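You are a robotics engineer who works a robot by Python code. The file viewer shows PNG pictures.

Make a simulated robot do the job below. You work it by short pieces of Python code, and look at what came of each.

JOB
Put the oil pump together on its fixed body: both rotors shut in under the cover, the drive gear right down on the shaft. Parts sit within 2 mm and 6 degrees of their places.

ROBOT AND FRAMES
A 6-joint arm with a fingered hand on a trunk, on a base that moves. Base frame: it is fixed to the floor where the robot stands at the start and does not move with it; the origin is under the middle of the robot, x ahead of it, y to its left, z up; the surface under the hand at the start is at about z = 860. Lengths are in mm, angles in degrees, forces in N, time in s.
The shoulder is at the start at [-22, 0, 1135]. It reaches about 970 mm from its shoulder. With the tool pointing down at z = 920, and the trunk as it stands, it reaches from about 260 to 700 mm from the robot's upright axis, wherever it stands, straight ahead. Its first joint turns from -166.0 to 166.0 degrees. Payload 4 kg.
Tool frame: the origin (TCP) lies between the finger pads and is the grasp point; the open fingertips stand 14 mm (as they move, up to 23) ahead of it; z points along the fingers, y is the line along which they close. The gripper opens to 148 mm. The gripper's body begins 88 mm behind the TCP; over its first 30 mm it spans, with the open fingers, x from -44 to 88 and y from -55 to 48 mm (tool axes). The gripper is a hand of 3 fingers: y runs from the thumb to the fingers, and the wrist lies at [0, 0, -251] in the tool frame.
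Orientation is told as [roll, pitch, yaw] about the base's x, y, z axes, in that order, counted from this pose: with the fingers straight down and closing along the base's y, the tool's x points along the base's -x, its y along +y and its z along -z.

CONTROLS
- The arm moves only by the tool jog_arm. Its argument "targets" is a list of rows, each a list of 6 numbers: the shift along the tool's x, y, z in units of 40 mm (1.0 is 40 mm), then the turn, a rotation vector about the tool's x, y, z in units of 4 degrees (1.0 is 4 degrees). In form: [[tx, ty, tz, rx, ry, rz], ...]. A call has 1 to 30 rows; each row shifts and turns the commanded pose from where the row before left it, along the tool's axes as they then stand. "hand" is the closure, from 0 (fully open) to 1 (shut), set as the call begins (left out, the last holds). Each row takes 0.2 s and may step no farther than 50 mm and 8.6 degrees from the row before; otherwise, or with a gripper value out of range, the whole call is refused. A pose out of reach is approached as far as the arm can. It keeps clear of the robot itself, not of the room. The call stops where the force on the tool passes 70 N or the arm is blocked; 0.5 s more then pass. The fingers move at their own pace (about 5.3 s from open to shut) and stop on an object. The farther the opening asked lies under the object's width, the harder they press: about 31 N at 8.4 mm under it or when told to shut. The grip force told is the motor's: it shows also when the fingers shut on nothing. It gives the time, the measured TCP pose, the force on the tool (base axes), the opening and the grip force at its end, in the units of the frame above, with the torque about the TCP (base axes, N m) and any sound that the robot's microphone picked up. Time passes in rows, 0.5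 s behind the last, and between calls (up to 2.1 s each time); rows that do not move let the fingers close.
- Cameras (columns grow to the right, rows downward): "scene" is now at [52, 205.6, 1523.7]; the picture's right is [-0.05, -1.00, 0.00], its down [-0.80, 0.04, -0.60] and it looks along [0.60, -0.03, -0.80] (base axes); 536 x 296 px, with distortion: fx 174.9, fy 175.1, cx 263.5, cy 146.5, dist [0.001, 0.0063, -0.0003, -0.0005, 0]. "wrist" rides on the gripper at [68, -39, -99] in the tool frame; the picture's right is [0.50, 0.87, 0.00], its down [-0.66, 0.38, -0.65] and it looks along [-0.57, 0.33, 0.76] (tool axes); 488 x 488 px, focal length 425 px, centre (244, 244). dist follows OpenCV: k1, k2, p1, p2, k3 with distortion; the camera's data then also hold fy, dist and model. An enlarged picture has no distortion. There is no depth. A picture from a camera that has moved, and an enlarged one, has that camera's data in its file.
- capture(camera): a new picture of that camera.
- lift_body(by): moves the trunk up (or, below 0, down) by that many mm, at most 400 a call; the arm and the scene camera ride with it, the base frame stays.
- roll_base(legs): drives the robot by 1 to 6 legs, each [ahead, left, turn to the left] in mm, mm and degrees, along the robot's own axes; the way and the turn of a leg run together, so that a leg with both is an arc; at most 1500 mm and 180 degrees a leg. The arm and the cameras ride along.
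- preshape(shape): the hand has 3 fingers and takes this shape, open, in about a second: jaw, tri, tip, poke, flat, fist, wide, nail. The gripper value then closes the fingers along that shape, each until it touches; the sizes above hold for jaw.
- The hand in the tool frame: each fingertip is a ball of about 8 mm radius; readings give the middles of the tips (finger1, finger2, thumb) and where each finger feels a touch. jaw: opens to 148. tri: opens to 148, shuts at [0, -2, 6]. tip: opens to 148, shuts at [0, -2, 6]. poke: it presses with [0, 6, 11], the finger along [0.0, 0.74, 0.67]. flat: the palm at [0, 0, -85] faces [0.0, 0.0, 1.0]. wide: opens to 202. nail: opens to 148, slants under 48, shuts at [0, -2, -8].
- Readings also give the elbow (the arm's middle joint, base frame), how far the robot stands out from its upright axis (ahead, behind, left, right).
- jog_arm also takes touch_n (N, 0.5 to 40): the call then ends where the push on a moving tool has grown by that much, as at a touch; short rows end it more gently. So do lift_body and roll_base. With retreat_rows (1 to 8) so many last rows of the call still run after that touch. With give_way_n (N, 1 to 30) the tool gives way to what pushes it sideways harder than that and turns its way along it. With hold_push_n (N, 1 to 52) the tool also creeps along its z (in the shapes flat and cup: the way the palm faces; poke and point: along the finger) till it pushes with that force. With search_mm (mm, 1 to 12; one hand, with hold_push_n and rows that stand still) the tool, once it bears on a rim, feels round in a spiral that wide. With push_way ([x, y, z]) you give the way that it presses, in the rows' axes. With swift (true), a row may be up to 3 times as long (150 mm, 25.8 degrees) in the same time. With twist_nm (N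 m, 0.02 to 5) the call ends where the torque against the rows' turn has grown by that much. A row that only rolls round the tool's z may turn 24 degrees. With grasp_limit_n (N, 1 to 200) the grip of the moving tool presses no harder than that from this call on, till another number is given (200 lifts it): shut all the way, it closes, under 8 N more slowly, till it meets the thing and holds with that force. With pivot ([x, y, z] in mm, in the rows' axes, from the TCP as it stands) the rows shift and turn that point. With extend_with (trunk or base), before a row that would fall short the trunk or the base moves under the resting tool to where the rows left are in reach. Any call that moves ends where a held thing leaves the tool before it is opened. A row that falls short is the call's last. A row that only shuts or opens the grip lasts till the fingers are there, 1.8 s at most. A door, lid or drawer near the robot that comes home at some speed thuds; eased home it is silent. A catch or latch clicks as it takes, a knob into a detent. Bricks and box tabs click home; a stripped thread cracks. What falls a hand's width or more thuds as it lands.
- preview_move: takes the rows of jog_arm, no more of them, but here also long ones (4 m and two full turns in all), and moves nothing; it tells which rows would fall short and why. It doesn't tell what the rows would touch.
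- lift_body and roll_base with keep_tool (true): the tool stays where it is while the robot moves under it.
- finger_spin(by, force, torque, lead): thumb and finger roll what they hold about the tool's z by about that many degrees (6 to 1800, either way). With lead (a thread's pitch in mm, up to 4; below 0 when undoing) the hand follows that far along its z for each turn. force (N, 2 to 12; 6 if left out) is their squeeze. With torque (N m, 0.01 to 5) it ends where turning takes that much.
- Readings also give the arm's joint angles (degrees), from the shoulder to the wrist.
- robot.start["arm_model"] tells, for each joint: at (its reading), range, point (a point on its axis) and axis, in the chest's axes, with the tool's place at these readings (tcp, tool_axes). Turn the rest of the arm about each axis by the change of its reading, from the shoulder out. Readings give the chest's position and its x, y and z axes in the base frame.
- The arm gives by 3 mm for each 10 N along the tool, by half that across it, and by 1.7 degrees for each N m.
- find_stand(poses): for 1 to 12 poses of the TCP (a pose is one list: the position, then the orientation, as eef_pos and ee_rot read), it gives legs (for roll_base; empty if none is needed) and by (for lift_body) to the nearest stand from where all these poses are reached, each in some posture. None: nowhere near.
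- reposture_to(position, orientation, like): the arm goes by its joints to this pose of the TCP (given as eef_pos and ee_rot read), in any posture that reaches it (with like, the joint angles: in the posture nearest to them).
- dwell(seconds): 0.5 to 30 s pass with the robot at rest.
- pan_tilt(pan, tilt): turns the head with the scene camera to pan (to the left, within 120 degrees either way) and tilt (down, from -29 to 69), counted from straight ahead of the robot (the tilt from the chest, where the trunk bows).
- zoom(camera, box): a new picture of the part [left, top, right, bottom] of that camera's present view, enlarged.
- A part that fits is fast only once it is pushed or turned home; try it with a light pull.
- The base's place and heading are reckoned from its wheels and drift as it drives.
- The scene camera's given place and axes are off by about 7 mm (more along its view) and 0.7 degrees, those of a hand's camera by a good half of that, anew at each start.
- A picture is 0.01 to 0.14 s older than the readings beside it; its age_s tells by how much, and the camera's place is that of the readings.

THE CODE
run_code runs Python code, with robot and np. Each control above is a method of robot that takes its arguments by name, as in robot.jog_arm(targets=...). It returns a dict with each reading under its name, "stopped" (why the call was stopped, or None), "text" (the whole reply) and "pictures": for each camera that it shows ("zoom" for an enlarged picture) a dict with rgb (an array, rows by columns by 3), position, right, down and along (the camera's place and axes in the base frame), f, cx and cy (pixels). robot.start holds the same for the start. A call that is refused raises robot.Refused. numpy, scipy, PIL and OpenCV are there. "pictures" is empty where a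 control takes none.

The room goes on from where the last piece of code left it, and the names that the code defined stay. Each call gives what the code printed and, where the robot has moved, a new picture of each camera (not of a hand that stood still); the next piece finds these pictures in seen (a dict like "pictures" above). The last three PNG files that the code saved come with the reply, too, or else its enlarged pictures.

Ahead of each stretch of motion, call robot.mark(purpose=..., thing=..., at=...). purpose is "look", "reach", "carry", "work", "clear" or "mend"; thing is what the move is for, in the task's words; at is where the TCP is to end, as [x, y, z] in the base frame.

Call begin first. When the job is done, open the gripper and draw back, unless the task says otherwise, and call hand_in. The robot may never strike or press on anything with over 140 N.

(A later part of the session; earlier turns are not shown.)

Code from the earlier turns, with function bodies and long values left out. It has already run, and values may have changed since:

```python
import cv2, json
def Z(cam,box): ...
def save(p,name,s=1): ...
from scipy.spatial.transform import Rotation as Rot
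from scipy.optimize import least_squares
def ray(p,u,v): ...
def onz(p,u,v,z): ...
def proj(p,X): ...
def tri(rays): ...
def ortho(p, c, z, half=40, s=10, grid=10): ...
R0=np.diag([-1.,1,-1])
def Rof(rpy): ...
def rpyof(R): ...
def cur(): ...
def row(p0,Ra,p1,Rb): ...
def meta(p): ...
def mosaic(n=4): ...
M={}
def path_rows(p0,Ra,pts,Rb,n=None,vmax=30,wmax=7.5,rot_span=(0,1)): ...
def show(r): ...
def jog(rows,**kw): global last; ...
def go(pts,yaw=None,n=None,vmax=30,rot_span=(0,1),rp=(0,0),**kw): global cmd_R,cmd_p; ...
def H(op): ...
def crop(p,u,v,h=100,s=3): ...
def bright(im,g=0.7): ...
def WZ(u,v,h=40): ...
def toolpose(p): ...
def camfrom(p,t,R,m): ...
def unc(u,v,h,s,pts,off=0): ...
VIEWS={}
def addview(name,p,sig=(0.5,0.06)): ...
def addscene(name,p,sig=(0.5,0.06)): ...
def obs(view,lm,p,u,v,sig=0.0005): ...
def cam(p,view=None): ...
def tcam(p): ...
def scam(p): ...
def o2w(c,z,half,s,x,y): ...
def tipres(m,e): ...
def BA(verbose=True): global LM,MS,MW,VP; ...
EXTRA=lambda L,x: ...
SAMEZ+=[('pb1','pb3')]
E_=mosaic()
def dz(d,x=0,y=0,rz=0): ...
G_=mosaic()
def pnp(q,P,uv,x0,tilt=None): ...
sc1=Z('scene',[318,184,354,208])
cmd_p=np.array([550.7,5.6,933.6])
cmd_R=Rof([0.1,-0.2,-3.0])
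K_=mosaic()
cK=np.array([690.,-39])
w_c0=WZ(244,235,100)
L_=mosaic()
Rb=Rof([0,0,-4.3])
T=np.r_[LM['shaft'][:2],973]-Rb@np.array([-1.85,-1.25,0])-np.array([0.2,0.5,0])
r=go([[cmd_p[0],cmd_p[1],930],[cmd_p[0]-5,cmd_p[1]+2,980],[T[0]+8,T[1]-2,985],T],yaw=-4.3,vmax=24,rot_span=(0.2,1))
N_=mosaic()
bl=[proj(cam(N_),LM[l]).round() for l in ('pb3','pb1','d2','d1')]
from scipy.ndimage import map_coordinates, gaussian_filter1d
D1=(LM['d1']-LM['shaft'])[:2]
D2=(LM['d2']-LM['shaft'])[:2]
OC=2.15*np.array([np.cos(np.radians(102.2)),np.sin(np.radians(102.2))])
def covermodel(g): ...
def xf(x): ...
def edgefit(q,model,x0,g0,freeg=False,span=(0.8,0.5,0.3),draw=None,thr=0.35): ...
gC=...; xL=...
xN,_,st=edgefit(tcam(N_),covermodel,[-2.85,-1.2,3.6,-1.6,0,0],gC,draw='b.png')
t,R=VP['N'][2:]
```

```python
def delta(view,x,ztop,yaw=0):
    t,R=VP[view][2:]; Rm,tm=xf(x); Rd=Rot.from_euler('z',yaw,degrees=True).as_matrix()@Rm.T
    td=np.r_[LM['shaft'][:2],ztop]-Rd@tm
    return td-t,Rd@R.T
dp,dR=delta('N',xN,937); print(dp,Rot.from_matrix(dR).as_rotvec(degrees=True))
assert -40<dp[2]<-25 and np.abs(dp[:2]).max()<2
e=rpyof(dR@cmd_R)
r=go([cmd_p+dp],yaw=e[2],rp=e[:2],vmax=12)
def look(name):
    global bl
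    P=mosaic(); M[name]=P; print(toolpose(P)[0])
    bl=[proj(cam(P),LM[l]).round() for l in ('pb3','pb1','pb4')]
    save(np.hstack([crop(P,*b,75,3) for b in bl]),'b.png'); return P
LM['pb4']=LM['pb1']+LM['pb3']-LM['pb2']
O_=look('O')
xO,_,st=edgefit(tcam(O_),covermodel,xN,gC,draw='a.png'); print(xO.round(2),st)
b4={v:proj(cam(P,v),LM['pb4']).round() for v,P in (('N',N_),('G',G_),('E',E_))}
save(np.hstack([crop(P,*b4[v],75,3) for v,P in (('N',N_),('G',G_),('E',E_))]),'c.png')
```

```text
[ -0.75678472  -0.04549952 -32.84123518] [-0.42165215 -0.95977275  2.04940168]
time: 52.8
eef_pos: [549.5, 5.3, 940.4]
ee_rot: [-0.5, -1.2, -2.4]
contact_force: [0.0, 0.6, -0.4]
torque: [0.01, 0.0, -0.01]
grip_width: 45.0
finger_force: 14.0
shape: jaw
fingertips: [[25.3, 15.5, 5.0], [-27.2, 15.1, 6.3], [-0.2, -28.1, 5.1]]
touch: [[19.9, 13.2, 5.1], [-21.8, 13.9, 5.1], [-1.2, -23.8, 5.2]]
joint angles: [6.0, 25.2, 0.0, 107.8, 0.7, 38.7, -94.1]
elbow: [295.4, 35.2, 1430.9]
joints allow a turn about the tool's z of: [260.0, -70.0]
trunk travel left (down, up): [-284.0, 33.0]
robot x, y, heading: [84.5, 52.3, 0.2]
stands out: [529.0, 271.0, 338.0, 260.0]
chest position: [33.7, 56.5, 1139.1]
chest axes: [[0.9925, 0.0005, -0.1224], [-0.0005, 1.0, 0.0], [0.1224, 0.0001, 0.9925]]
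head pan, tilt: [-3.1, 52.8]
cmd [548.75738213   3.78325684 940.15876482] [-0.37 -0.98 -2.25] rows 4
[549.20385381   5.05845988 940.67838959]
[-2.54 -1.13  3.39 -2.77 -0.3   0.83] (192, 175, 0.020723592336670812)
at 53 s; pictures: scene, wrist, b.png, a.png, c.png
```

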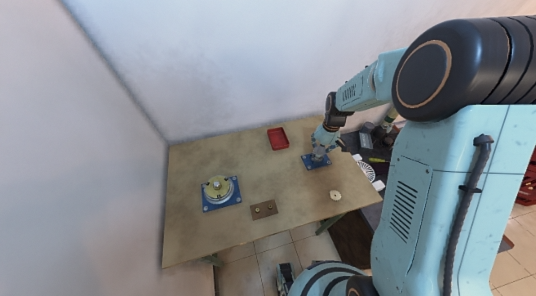

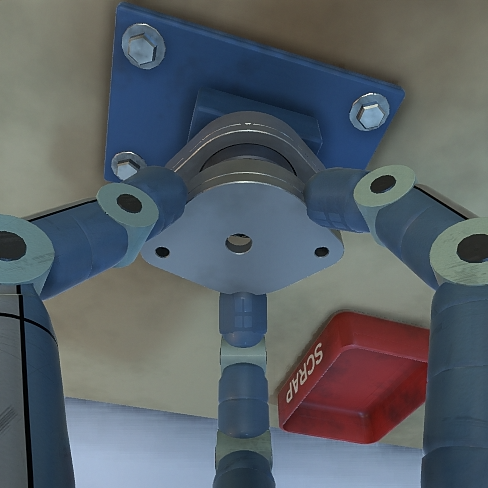

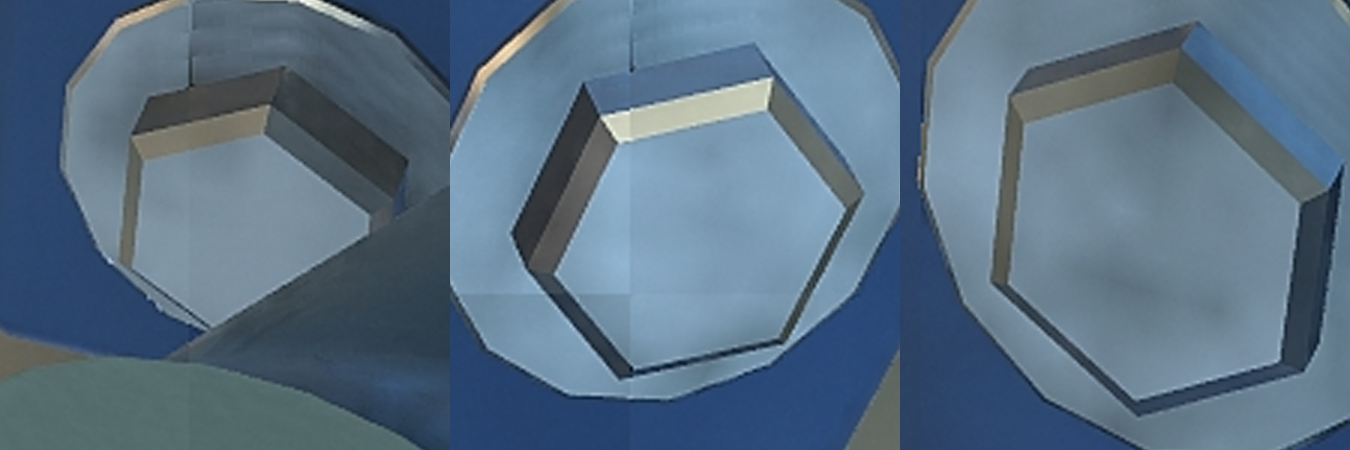

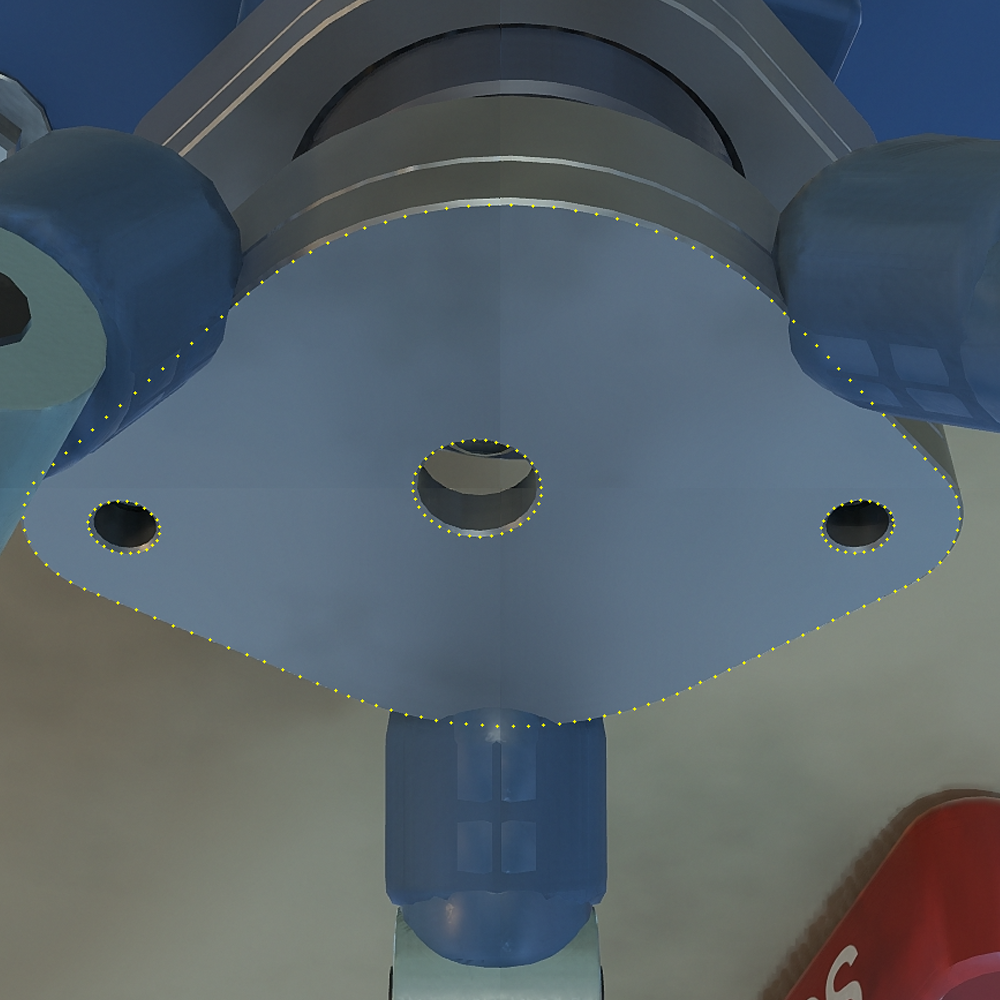

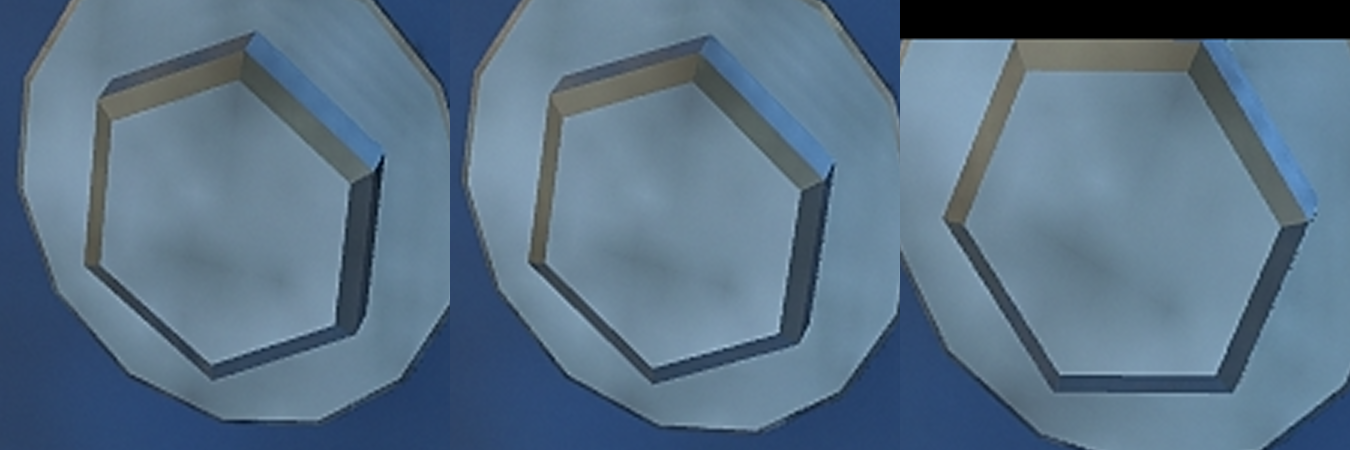

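```python
def hexc(c):
    c=np.array(c,float); Am=[];b=[]
    for i in range(3):
        d=c[i+3]-c[i]; n=np.array([-d[1],d[0]])/np.linalg.norm(d); Am.append(n); b.append(n@c[i])
    return tuple(np.linalg.lstsq(np.array(Am),np.array(b),rcond=None)[0])
addview('O',O_,(0.6,0.08))
obs('O','pb3',O_,*unc(*bl[0],75,3,[(251.5,239.7)])[0],.0003)
obs('O','pb1',O_,*unc(*bl[1],75,3,[hexc([(618,143),(768,110),(845,207),(779,336),(634,368),(553,275)])],450)[0],.0003)
obs('O','pb4',O_,*unc(*bl[2],75,3,[hexc([(1024,125),(1174,82),(1299,204),(1280,361),(1138,400),(1008,285)])],900)[0],.0003)
for v,P,c,o in (('N',N_,[(112,122),(241,80),(351,183),(336,324),(212,364),(101,265)],0),('G',G_,[(564,119),(695,81),(801,190),(781,330),(654,367),(547,264)],450),('E',E_,[(1026,71),(1189,71),(1281,228),(1216,376),(1059,375),(965,222)],900)):
    obs(v,'pb4',P,*unc(*b4[v],75,3,[hexc(c)],o)[0],.0003)
SAMEZ.append(('pb1','pb4'))
BA(False); print(VP['O'][2],rpyof(VP['O'][3]))
dp,dR=delta('O',xO,937); print(dp,Rot.from_matrix(dR).as_rotvec(degrees=True))
def overlay(q,curves,c,h,name):
    s=600/h; I=bright(crop(q,c[0],c[1],h,s),.8)
    for X in curves:
        for u,v in (proj(q,X)-np.array(c)+h)*s: cv2.circle(I,(int(u),int(v)),1,(255,255,0),-1)
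    save(I,name)
def circ(c,r_,z,n=90):
    a=np.linspace(0,2*np.pi,n,endpoint=False); return np.c_[c[0]+r_*np.cos(a),c[1]+r_*np.sin(a),z+0*a]
ZB=LM['po0'][2]+5
def bodycurves(): return [covermodel(gC)[0][:134]+np.r_[LM['shaft'][:2],ZB],circ(LM['shaft'][:2]+OC,19.58,ZB),circ(LM['shaft'],3,LM['shaft'][2],40)]
overlay(cam(O_,'O'),bodycurves(),(970,750),300,'a.png')
overlay(cam(N_,'N'),bodycurves(),(970,550),320,'b.png')
```

```text
wrist [ 7.96 -6.12 -3.23  0.2   0.5  -0.31] [0.43 0.31 0.75 0.08 0.06 0.07] 
scene [ -2.36  -3.58 -17.2    0.09  -0.16   0.5 ] [1.93 2.56 1.27 0.19 0.14 0.08] cost 45.87804891800846 tip [0.57 1.37 0.4 ]
W0 [ 0.16  0.72  0.77  0.02 -0.01  0.04]
A [-0.01 -0.47  0.07 -0.01 -0.01 -0.  ]
B [ 0.49 -0.1   0.15  0.03 -0.    0.02]
S0 [ 0.49  0.25  0.04  0.03 -0.04  0.  ]
S1 [-0.12  0.06  0.05  0.01  0.02  0.  ]
C [ 0.42  0.05  0.03 -0.   -0.   -0.  ]
D [ 0.17  0.05  0.39 -0.03  0.    0.  ]
S2 [ 0.01 -0.09  0.02 -0.02 -0.   -0.01]
E [-0.31  0.14 -0.29  0.01  0.01 -0.02]
F [-0.56 -0.28 -0.4  -0.    0.    0.  ]
G [ 0.12  0.22  0.06  0.    0.   -0.  ]
H [-0.33  0.8  -0.29  0.1   0.04  0.04]
N [-0.16  0.16  0.12 -0.01 -0.04  0.  ]
O [ 0.01 -0.91 -0.17 -0.02 -0.01 -0.02]
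big [(('S1', 'cb1'), np.float64(-2.9))]
[549.21265383   4.14895841 940.50821209] [-0.44193449 -1.19288898 -2.39040639]
[-0.24069614  0.16942386 -0.16373729] [ 0.16143597  0.35886076 -0.37584932]
at 53 s; pictures: a.png, b.png
```

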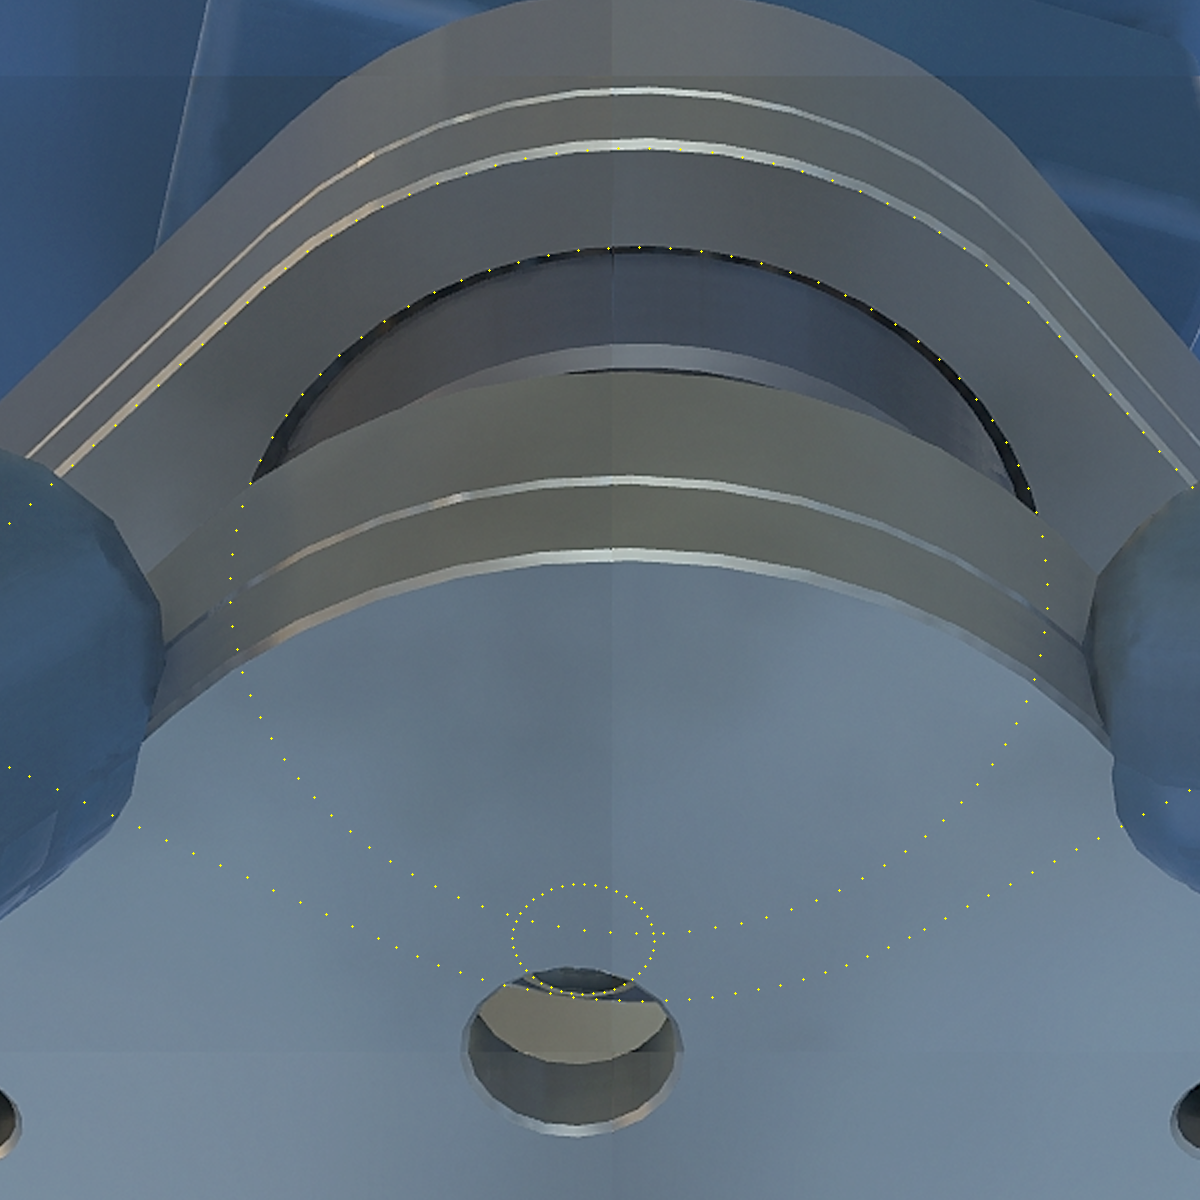

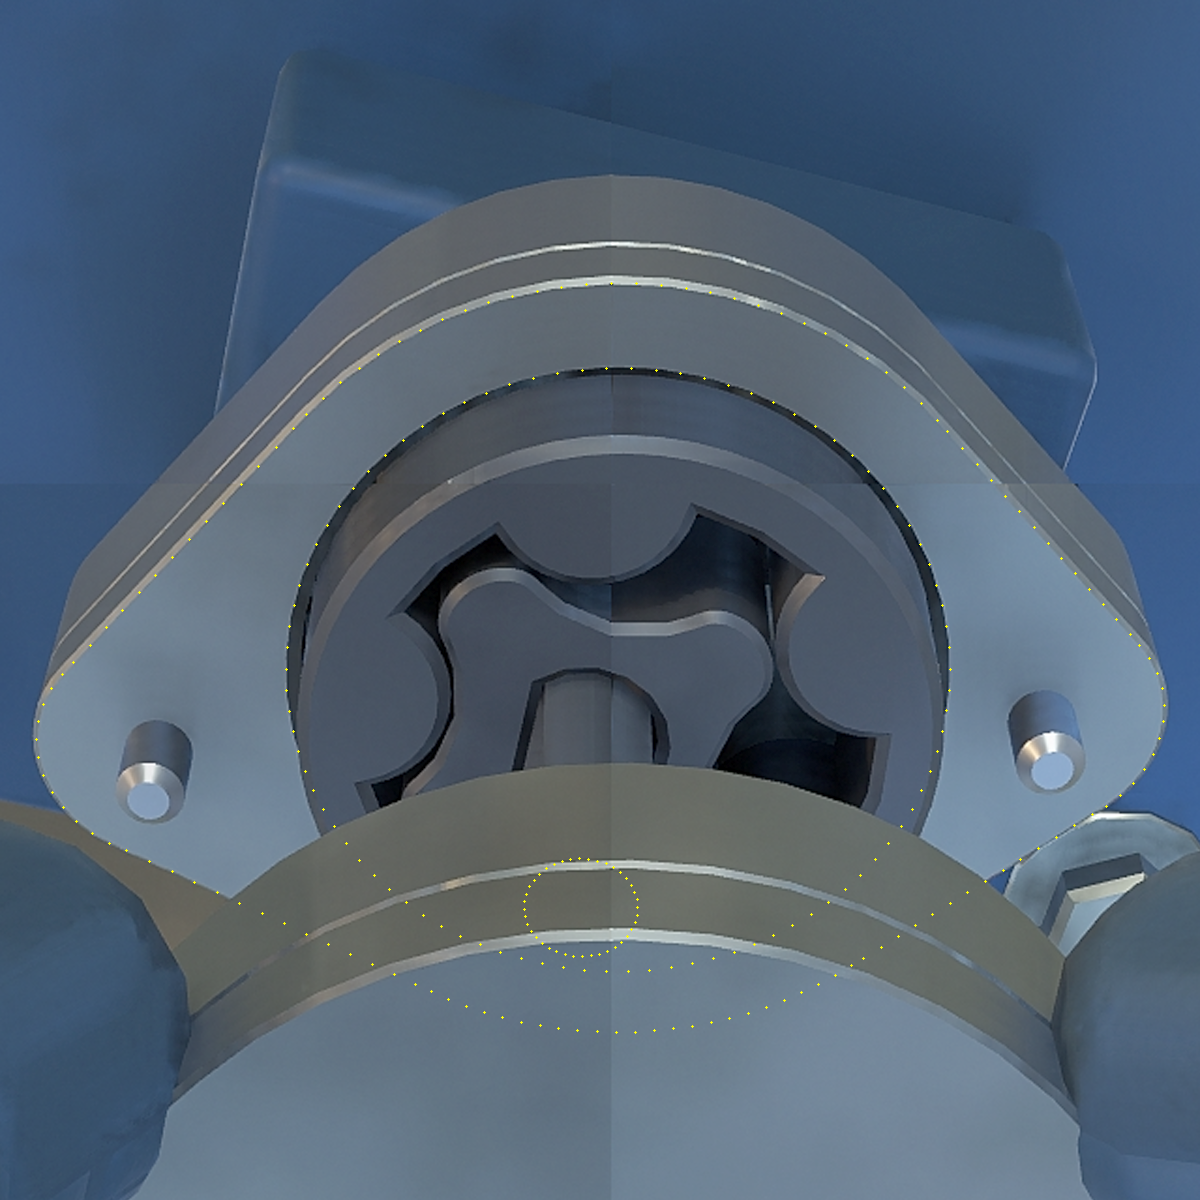

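```python
def sink(dp,dR,steps,**kw):
    """first row takes the correction; steps are mm straight DOWN in the base frame"""
    global cmd_p,cmd_R
    rows=[];p=cmd_p.copy();Rr=cmd_R; Rn=dR@cmd_R
    for i,s in enumerate(steps):
        q=p+np.array([0,0,-s])+(np.r_[dp[:2],0] if i==0 else 0)
        rows.append([float(v) for v in row(p,Rr,q,Rn)]); p,Rr=q,Rn
    r=jog(rows,**kw); cmd_p,cmd_R=p,Rn; show(r); print('cmd',cmd_p); return r
r=sink(dp,dR,[1.5,1.2,1.2,1.2,2.5,2.5,2,1.2,1.2,1.2,1.2,1.2,1.2,1.2,1,1,1],touch_n=6)
P_=look('P')
xP,_,st=edgefit(tcam(P_),covermodel,xO,gC,span=(1.2,.8,.5,.3),draw='a.png'); print(xP.round(2),st)
sp=Z('scene',[304,146,332,166]); save(sp,'c.png',2)
```

```text
time: 56.9
eef_pos: [549.3, 4.3, 921.9]
ee_rot: [-0.2, -0.7, -2.5]
contact_force: [0.7, -0.2, 2.9]
torque: [-0.01, -0.01, -0.01]
grip_width: 45.1
finger_force: 14.0
shape: jaw
fingertips: [[25.3, 15.5, 5.0], [-26.6, 15.2, 5.8], [-0.2, -28.1, 5.1]]
touch: [[19.5, 14.1, 5.9], [-22.2, 13.1, 6.1], [-0.6, -23.4, 5.5]]
joint angles: [6.0, 27.5, 0.0, 107.8, 0.7, 36.9, -94.0]
elbow: [306.0, 35.2, 1423.1]
joints allow a turn about the tool's z of: [260.0, -80.0]
trunk travel left (down, up): [-284.0, 33.0]
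robot x, y, heading: [84.5, 52.3, 0.2]
stands out: [529.0, 271.0, 338.0, 260.0]
chest position: [33.5, 56.5, 1139.1]
chest axes: [[0.9925, 0.0005, -0.1223], [-0.0005, 1.0, 0.0], [0.1223, 0.0001, 0.9925]]
head pan, tilt: [-3.1, 52.8]
stopped in row 17: the force on the tool changed by as much as was asked; the commanded pose now lies on the row's line, as far along as the tool got
cmd [548.51668599   3.9526807  916.65876482]
[548.55704106   4.6105521  922.34610965]
[-2.51 -0.89  3.26 -2.94 -0.29  0.78] (183, 165, 0.021491450010649598)
at 57 s; pictures: scene, wrist, b.png, a.png, c.png
```

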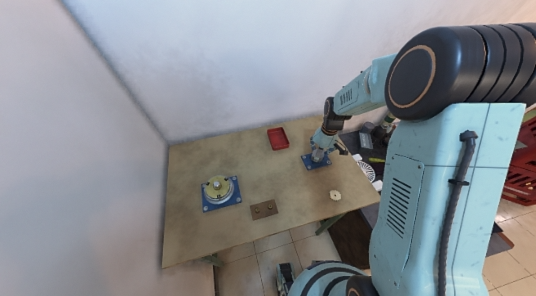

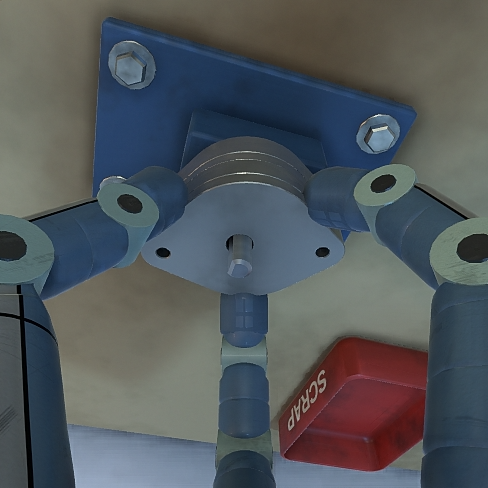

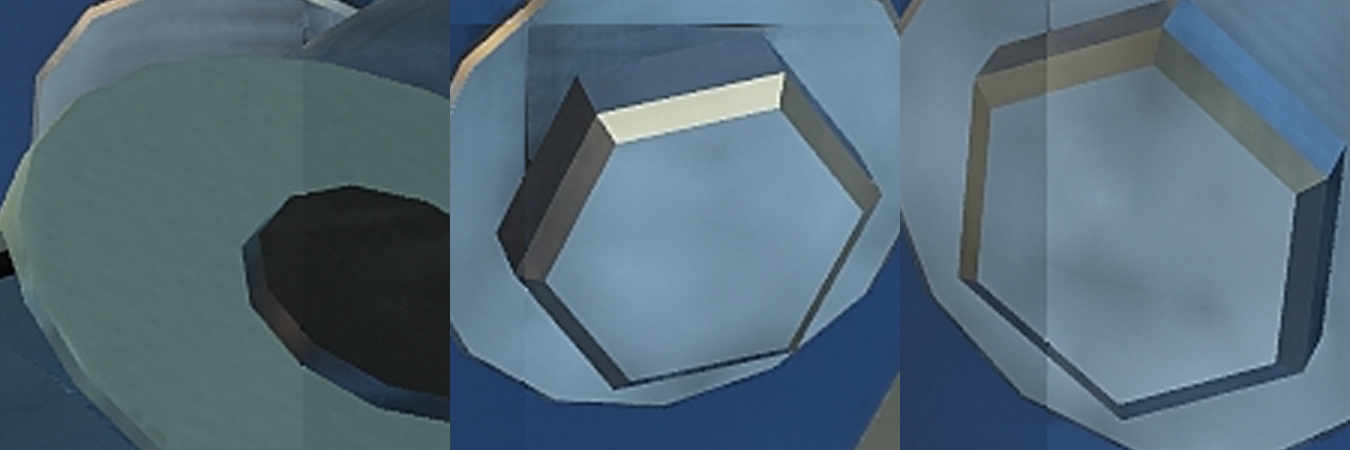

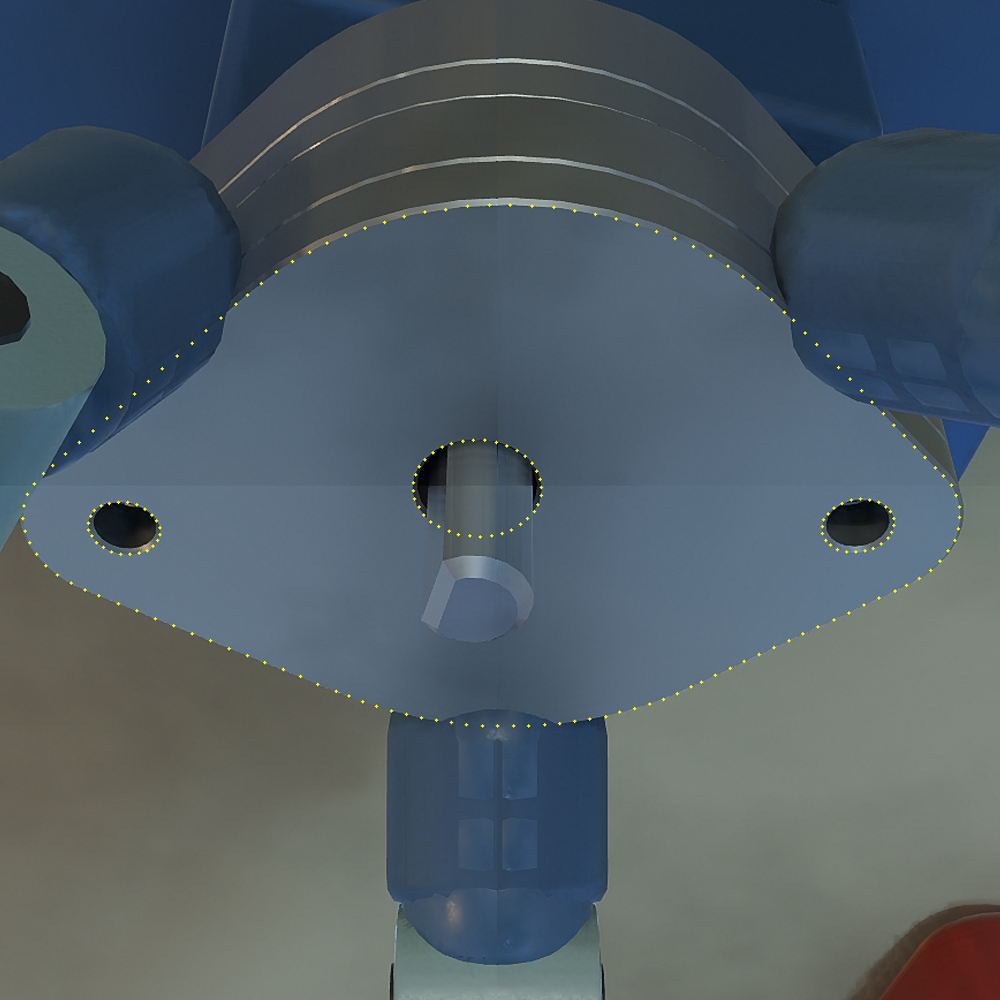

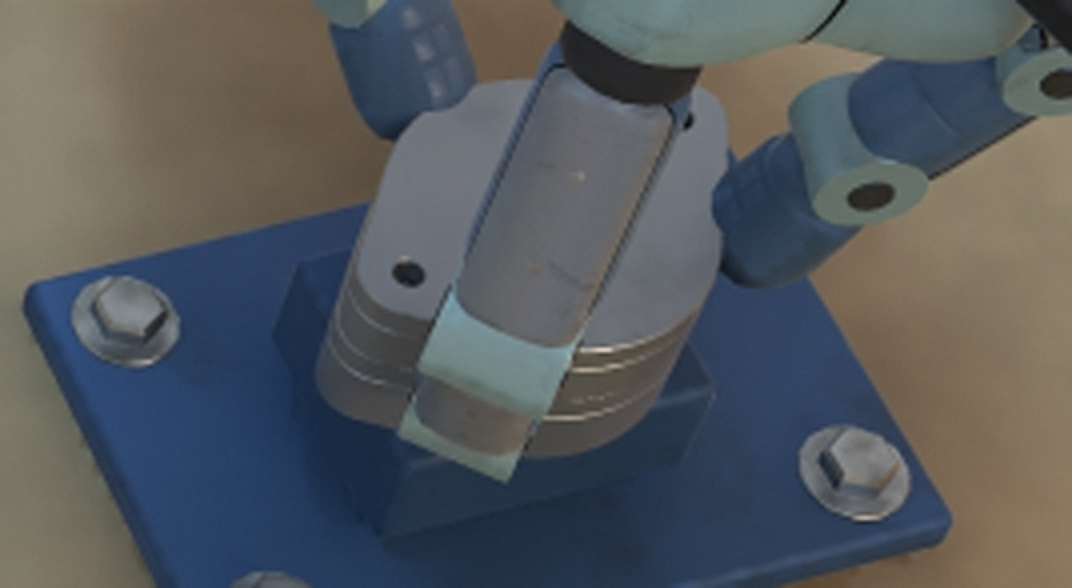

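```python
def shaftmodel(g):
    r_,fl=g; a0=np.radians(-77.9); b=np.arccos(fl/r_); u=lambda a:np.array([np.cos(a),np.sin(a),0])
    P=[r_*u(a) for a in np.linspace(a0+b+.1,a0+2*np.pi-b-.1,40)]; N=[p/r_ for p in P]
    for t in np.linspace(-.85,.85,14): P.append(fl*u(a0)+t*r_*np.sin(b)*u(a0+np.pi/2)); N.append(u(a0))
    return np.array(P),np.array(N)
addview('P',P_,(1.0,0.1))
obs('P','pb1',P_,*unc(*bl[1],75,3,[hexc([(617,145),(780,107),(862,211),(788,347),(627,383),(543,281)])],450)[0],.0003)
obs('P','pb4',P_,*unc(*bl[2],75,3,[hexc([(990,109),(1156,64),(1297,194),(1277,361),(1122,403),(978,281)])],900)[0],.0003)
Pm,_=covermodel(gC); Rm,tm=xf(xP); uv=proj(tcam(P_),Pm@Rm.T+tm); c=uv.mean(0); h=np.abs(uv-c).max()+20
obs('P','shaft',P_,*unc(c[0],c[1],h,500/h,[(475,609)])[0],.0006)
BA(False); t,R=VP['P'][2:]; print(t,'cover top',t+R@tm,'shaft',LM['shaft'],'ZB',LM['po0'][2]+5, Rot.from_matrix(R@Rm).as_rotvec(degrees=True))
overlay(cam(P_,'P'),bodycurves(),(970,830),300,'a.png')
```

```text
wrist [ 7.92 -6.11 -3.17  0.2   0.5  -0.31] [0.42 0.31 0.75 0.08 0.06 0.07] 
scene [ -2.32  -3.53 -17.04   0.09  -0.16   0.49] [1.93 2.56 1.27 0.19 0.14 0.08] cost 47.42817562256609 tip [0.57 1.36 0.41]
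W0 [ 0.19  0.72  0.75  0.02 -0.01  0.04]
A [ 0.01 -0.48  0.06 -0.01 -0.01 -0.  ]
B [ 0.49 -0.09  0.13  0.03 -0.    0.02]
S0 [ 0.5   0.25  0.04  0.02 -0.04  0.  ]
S1 [-0.12  0.06  0.05  0.01  0.02  0.  ]
C [ 0.41  0.05  0.03 -0.   -0.   -0.  ]
D [ 0.16  0.08  0.44 -0.03 -0.   -0.  ]
S2 [ 0.01 -0.09  0.02 -0.02 -0.   -0.01]
E [-0.32  0.17 -0.23  0.01  0.01 -0.02]
F [-0.56 -0.29 -0.41 -0.    0.    0.  ]
G [ 0.1   0.26  0.13  0.    0.   -0.  ]
H [-0.36  0.85 -0.25  0.1   0.03  0.03]
N [-0.17  0.2   0.17 -0.01 -0.04 -0.  ]
O [ 0.   -0.88 -0.11 -0.02 -0.01 -0.02]
P [ 0.28 -0.55 -1.13  0.    0.03  0.04]
big [(('S1', 'cb1'), np.float64(-2.9))]
[548.83348732   4.06057009 921.22075635] cover top [551.34759289   3.04330331 917.99293937] shaft [551.54116169   3.13255954 929.8209539 ] ZB 904.6262944011148 [0.00902259 0.06880058 0.51108161]
at 57 s; pictures: a.png
```

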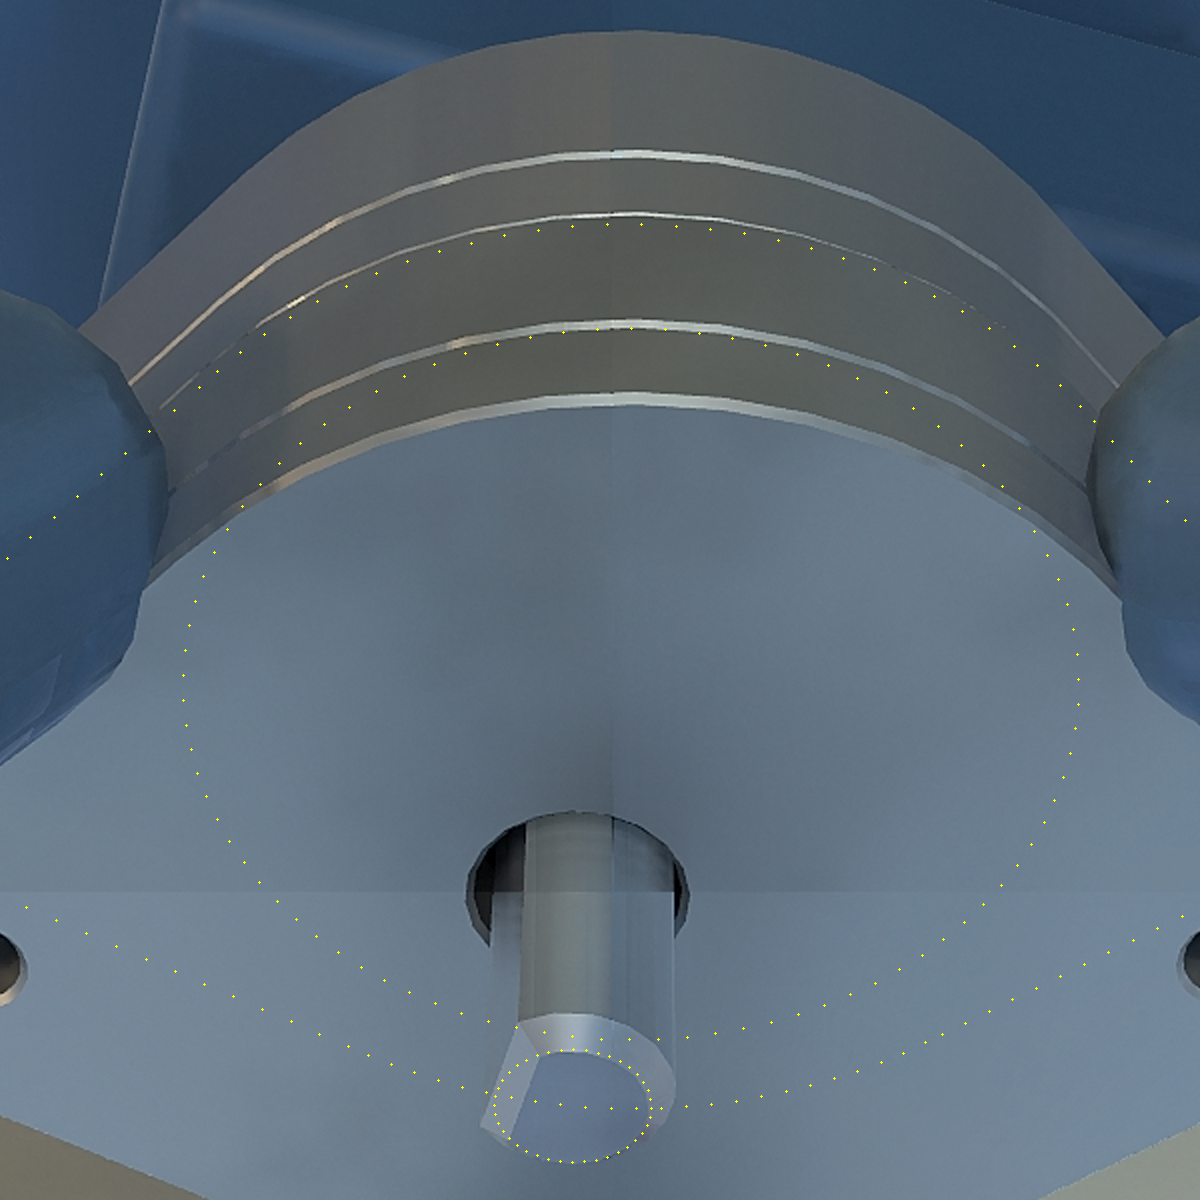

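```python
robot.mark(purpose='work',thing='cover',at=[548.8,4.1,920.5])
r=jog([dz(0)]*3,hold_push_n=9); show(r)
w=WZ(244,215,100); save(bright(w['rgb']),'a.png',2); print(toolpose(w)[0])
```

```text
time: 57.7
eef_pos: [549.9, 5.0, 921.4]
ee_rot: [-0.2, -0.7, -2.5]
contact_force: [0.2, 1.1, 7.7]
mean force: [0.06, 0.18, 5.43]
torque: [0.03, 0.03, -0.03]
grip_width: 44.9
finger_force: 13.9
shape: jaw
fingertips: [[25.3, 15.5, 5.0], [-26.6, 15.2, 5.8], [-0.2, -28.1, 5.1]]
touch: [[20.8, 13.8, 4.9], [-21.8, 12.7, 6.2], [-1.6, -24.0, 4.7]]
joint angles: [6.0, 27.6, 0.0, 107.8, 0.7, 36.7, -94.0]
elbow: [308.5, 34.3, 1423.6]
joints allow a turn about the tool's z of: [260.0, -80.0]
trunk travel left (down, up): [-284.0, 33.0]
robot x, y, heading: [84.5, 52.3, 0.2]
stands out: [529.0, 271.0, 339.0, 260.0]
chest position: [33.2, 56.5, 1139.2]
chest axes: [[0.9925, 0.0005, -0.1219], [-0.0005, 1.0, 0.0], [0.1219, 0.0001, 0.9925]]
head pan, tilt: [-3.1, 52.8]
[548.74349622   4.16928551 920.82170511]
at 58 s; pictures: scene, wrist, a.png
```

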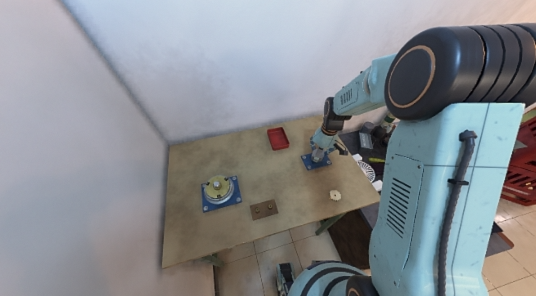

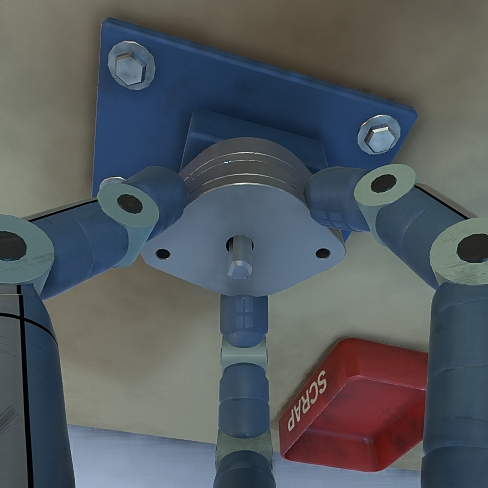

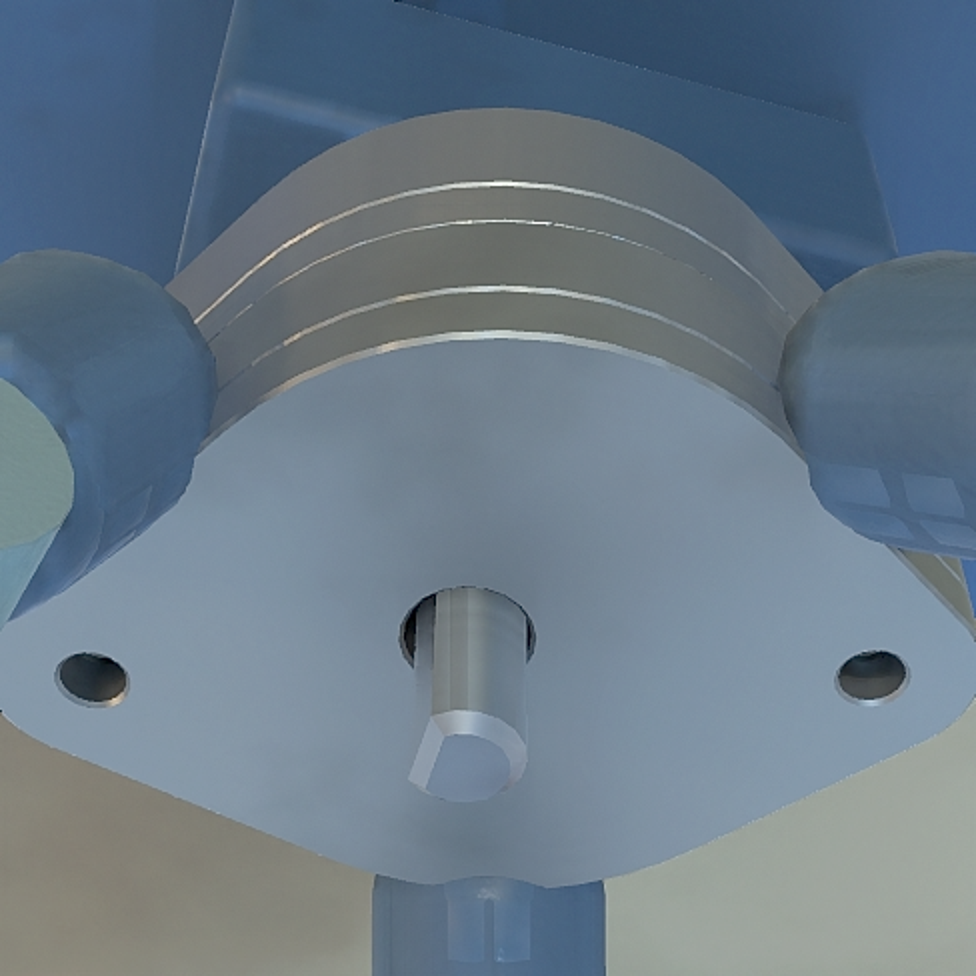

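```python
robot.mark(purpose='clear',thing='cover',at=[548.8,4.1,921])
r=jog([dz(-2),dz(0),dz(0)],hand=H(64)); show(r)
Q_=mosaic(); t,R=toolpose(Q_); print(t)
xQ,_,st=edgefit(tcam(Q_),covermodel,xP,gC,span=(1.5,1.0,.6,.3),draw='b.png'); print(xQ.round(2),st,t+R@xQ[:3])
if not r.get('touch'):
    cmd_p=np.array([cmd_p[0],cmd_p[1],t[2]-0.3])
    T=np.array([379.7,-31.3,902])
    robot.mark(purpose='reach',thing='drive gear',at=[379.7,-31.3,875.3])
    r=go([[cmd_p[0],cmd_p[1],955],[cmd_p[0]-3,cmd_p[1]-1,982],[T[0],T[1],975],T],yaw=4,vmax=28)
    R_=mosaic(); M['r']=R_; print(toolpose(R_)[0])
    cR=T[:2].copy(); save(ortho(cam(R_),cR,870,28,20,4),'a.png')
```

```text
time: 58.7
eef_pos: [548.6, 4.3, 919.4]
ee_rot: [-0.4, -0.7, -2.4]
contact_force: [-0.4, 0.2, 0.6]
mean force: [0.17, -0.1, 0.75]
torque: [-0.01, -0.01, 0.02]
grip_width: 64.4
finger_force: 0.1
shape: jaw
fingertips: [[33.8, 20.2, 5.8], [-34.9, 19.0, 6.3], [0.4, -39.6, 5.8]]
joint angles: [5.9, 27.7, 0.0, 107.8, 0.7, 36.7, -94.0]
elbow: [306.4, 32.2, 1420.3]
joints allow a turn about the tool's z of: [260.0, -80.0]
trunk travel left (down, up): [-284.0, 33.0]
robot x, y, heading: [84.5, 52.3, 0.2]
stands out: [534.0, 271.0, 338.0, 260.0]
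chest position: [33.5, 56.5, 1139.1]
chest axes: [[0.9925, 0.0005, -0.1223], [-0.0005, 1.0, 0.0], [0.1223, 0.0001, 0.9925]]
head pan, tilt: [-3.1, 52.8]
[549.03761966   4.2469469  919.2094005 ]
[-2.67 -0.87  1.62 -2.87 -0.31  0.77] (206, 196, 0.018134695518254668) [551.68621579   3.25192583 917.63311364]
time: 61.8
eef_pos: [379.6, -29.7, 900.4]
ee_rot: [0.1, -0.1, 4.3]
contact_force: [0.4, -0.3, -0.1]
torque: [-0.02, 0.0, -0.03]
grip_width: 64.6
finger_force: 0.0
shape: jaw
fingertips: [[35.3, 19.7, 5.0], [-34.9, 19.0, 6.3], [0.4, -39.6, 5.8]]
joint angles: [15.6, 15.6, 0.0, 138.5, 6.4, 19.1, -115.8]
elbow: [238.3, 18.5, 1467.8]
joints allow a turn about the tool's z of: [290.0, -60.0]
trunk travel left (down, up): [-284.0, 33.0]
robot x, y, heading: [84.5, 52.3, 0.2]
stands out: [361.0, 271.0, 338.0, 260.0]
chest position: [33.7, 56.4, 1139.1]
chest axes: [[0.9925, 0.0005, -0.1224], [-0.0005, 1.0, 0.0001], [0.1224, 0.0, 0.9925]]
head pan, tilt: [-3.1, 52.8]
cmd [379.7 -31.3 902. ] [0. 0. 4.] rows 14
[379.54781611 -30.53448609 901.43308626]
at 62 s; pictures: scene, wrist, b.png, a.png
```

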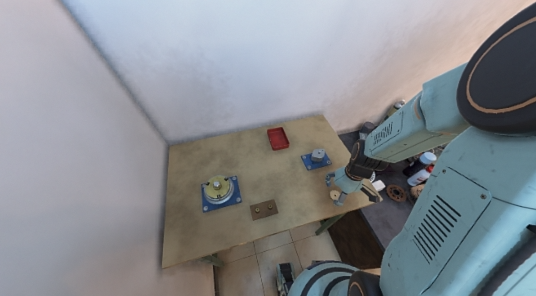

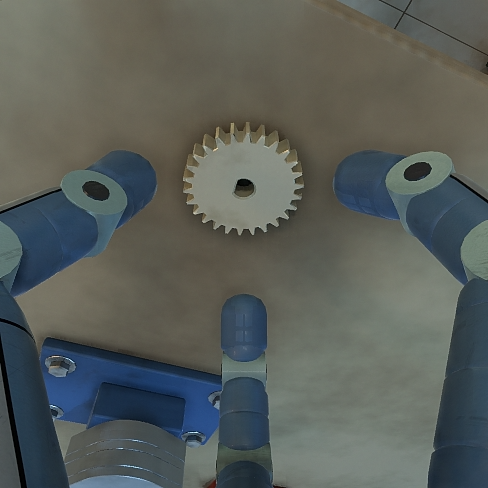

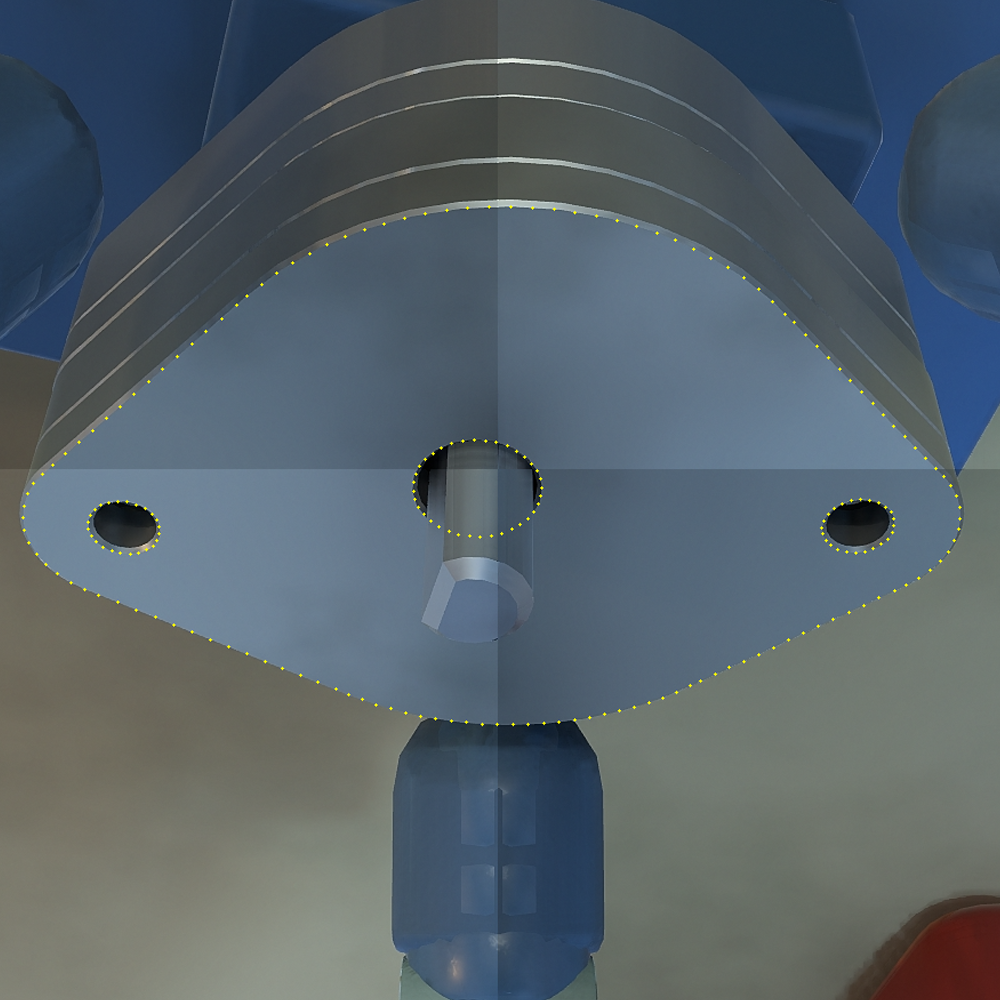

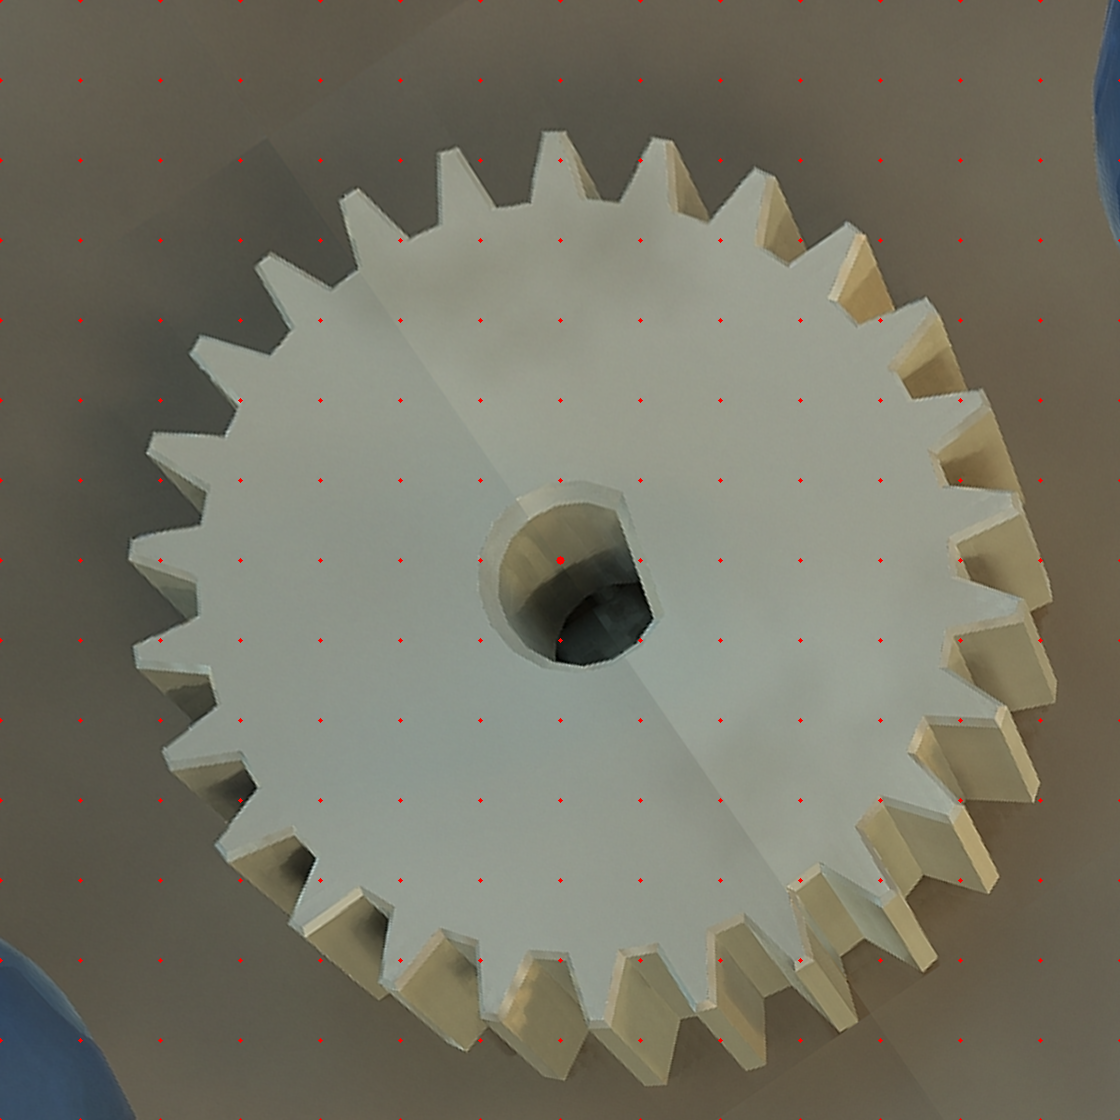

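```python
qR=cam(R_); sg=Z('scene',[322,186,350,206]); save(ortho(scam(sg),cR,870,28,20,4),'a.png')
gc_uv=proj(qR,o2w(cR,870,28,20,575,575))
for top,bot in (((884,908),(922,971)),((797,968),(838,1031)),((698,1012),(746,1071)),((589,1028),(645,1086)),((954,820),(988,892))):
    a=o2w(cR,870,28,20,*top); b=o2w(cR,870,28,20,*bot); o=qR['position']; k=np.linalg.norm((a-o)[:2])/np.linalg.norm((b-o)[:2]); print('h',(k-1)*(o[2]-870))
print(tri([ray(qR,*gc_uv),ray(scam(sc1),*proj(scam(sc1),o2w([378.61,-31.55],869,30,14,416,403)))]))
sp=Z('scene',[304,146,332,166]); save(sp,'b.png',2)
save(bright(crop(R_,520,1700,280,2),.85),'c.png')
```

```text
h 8.020982130471587
h 8.200117929820316
h 8.131960242012596
h 8.2417284447247
h 8.425024172451705
(array([379.94815148, -31.47316508, 868.43149977]), [0.13669099518984879, 0.13669099518990455])
at 62 s; pictures: a.png, b.png, c.png
```

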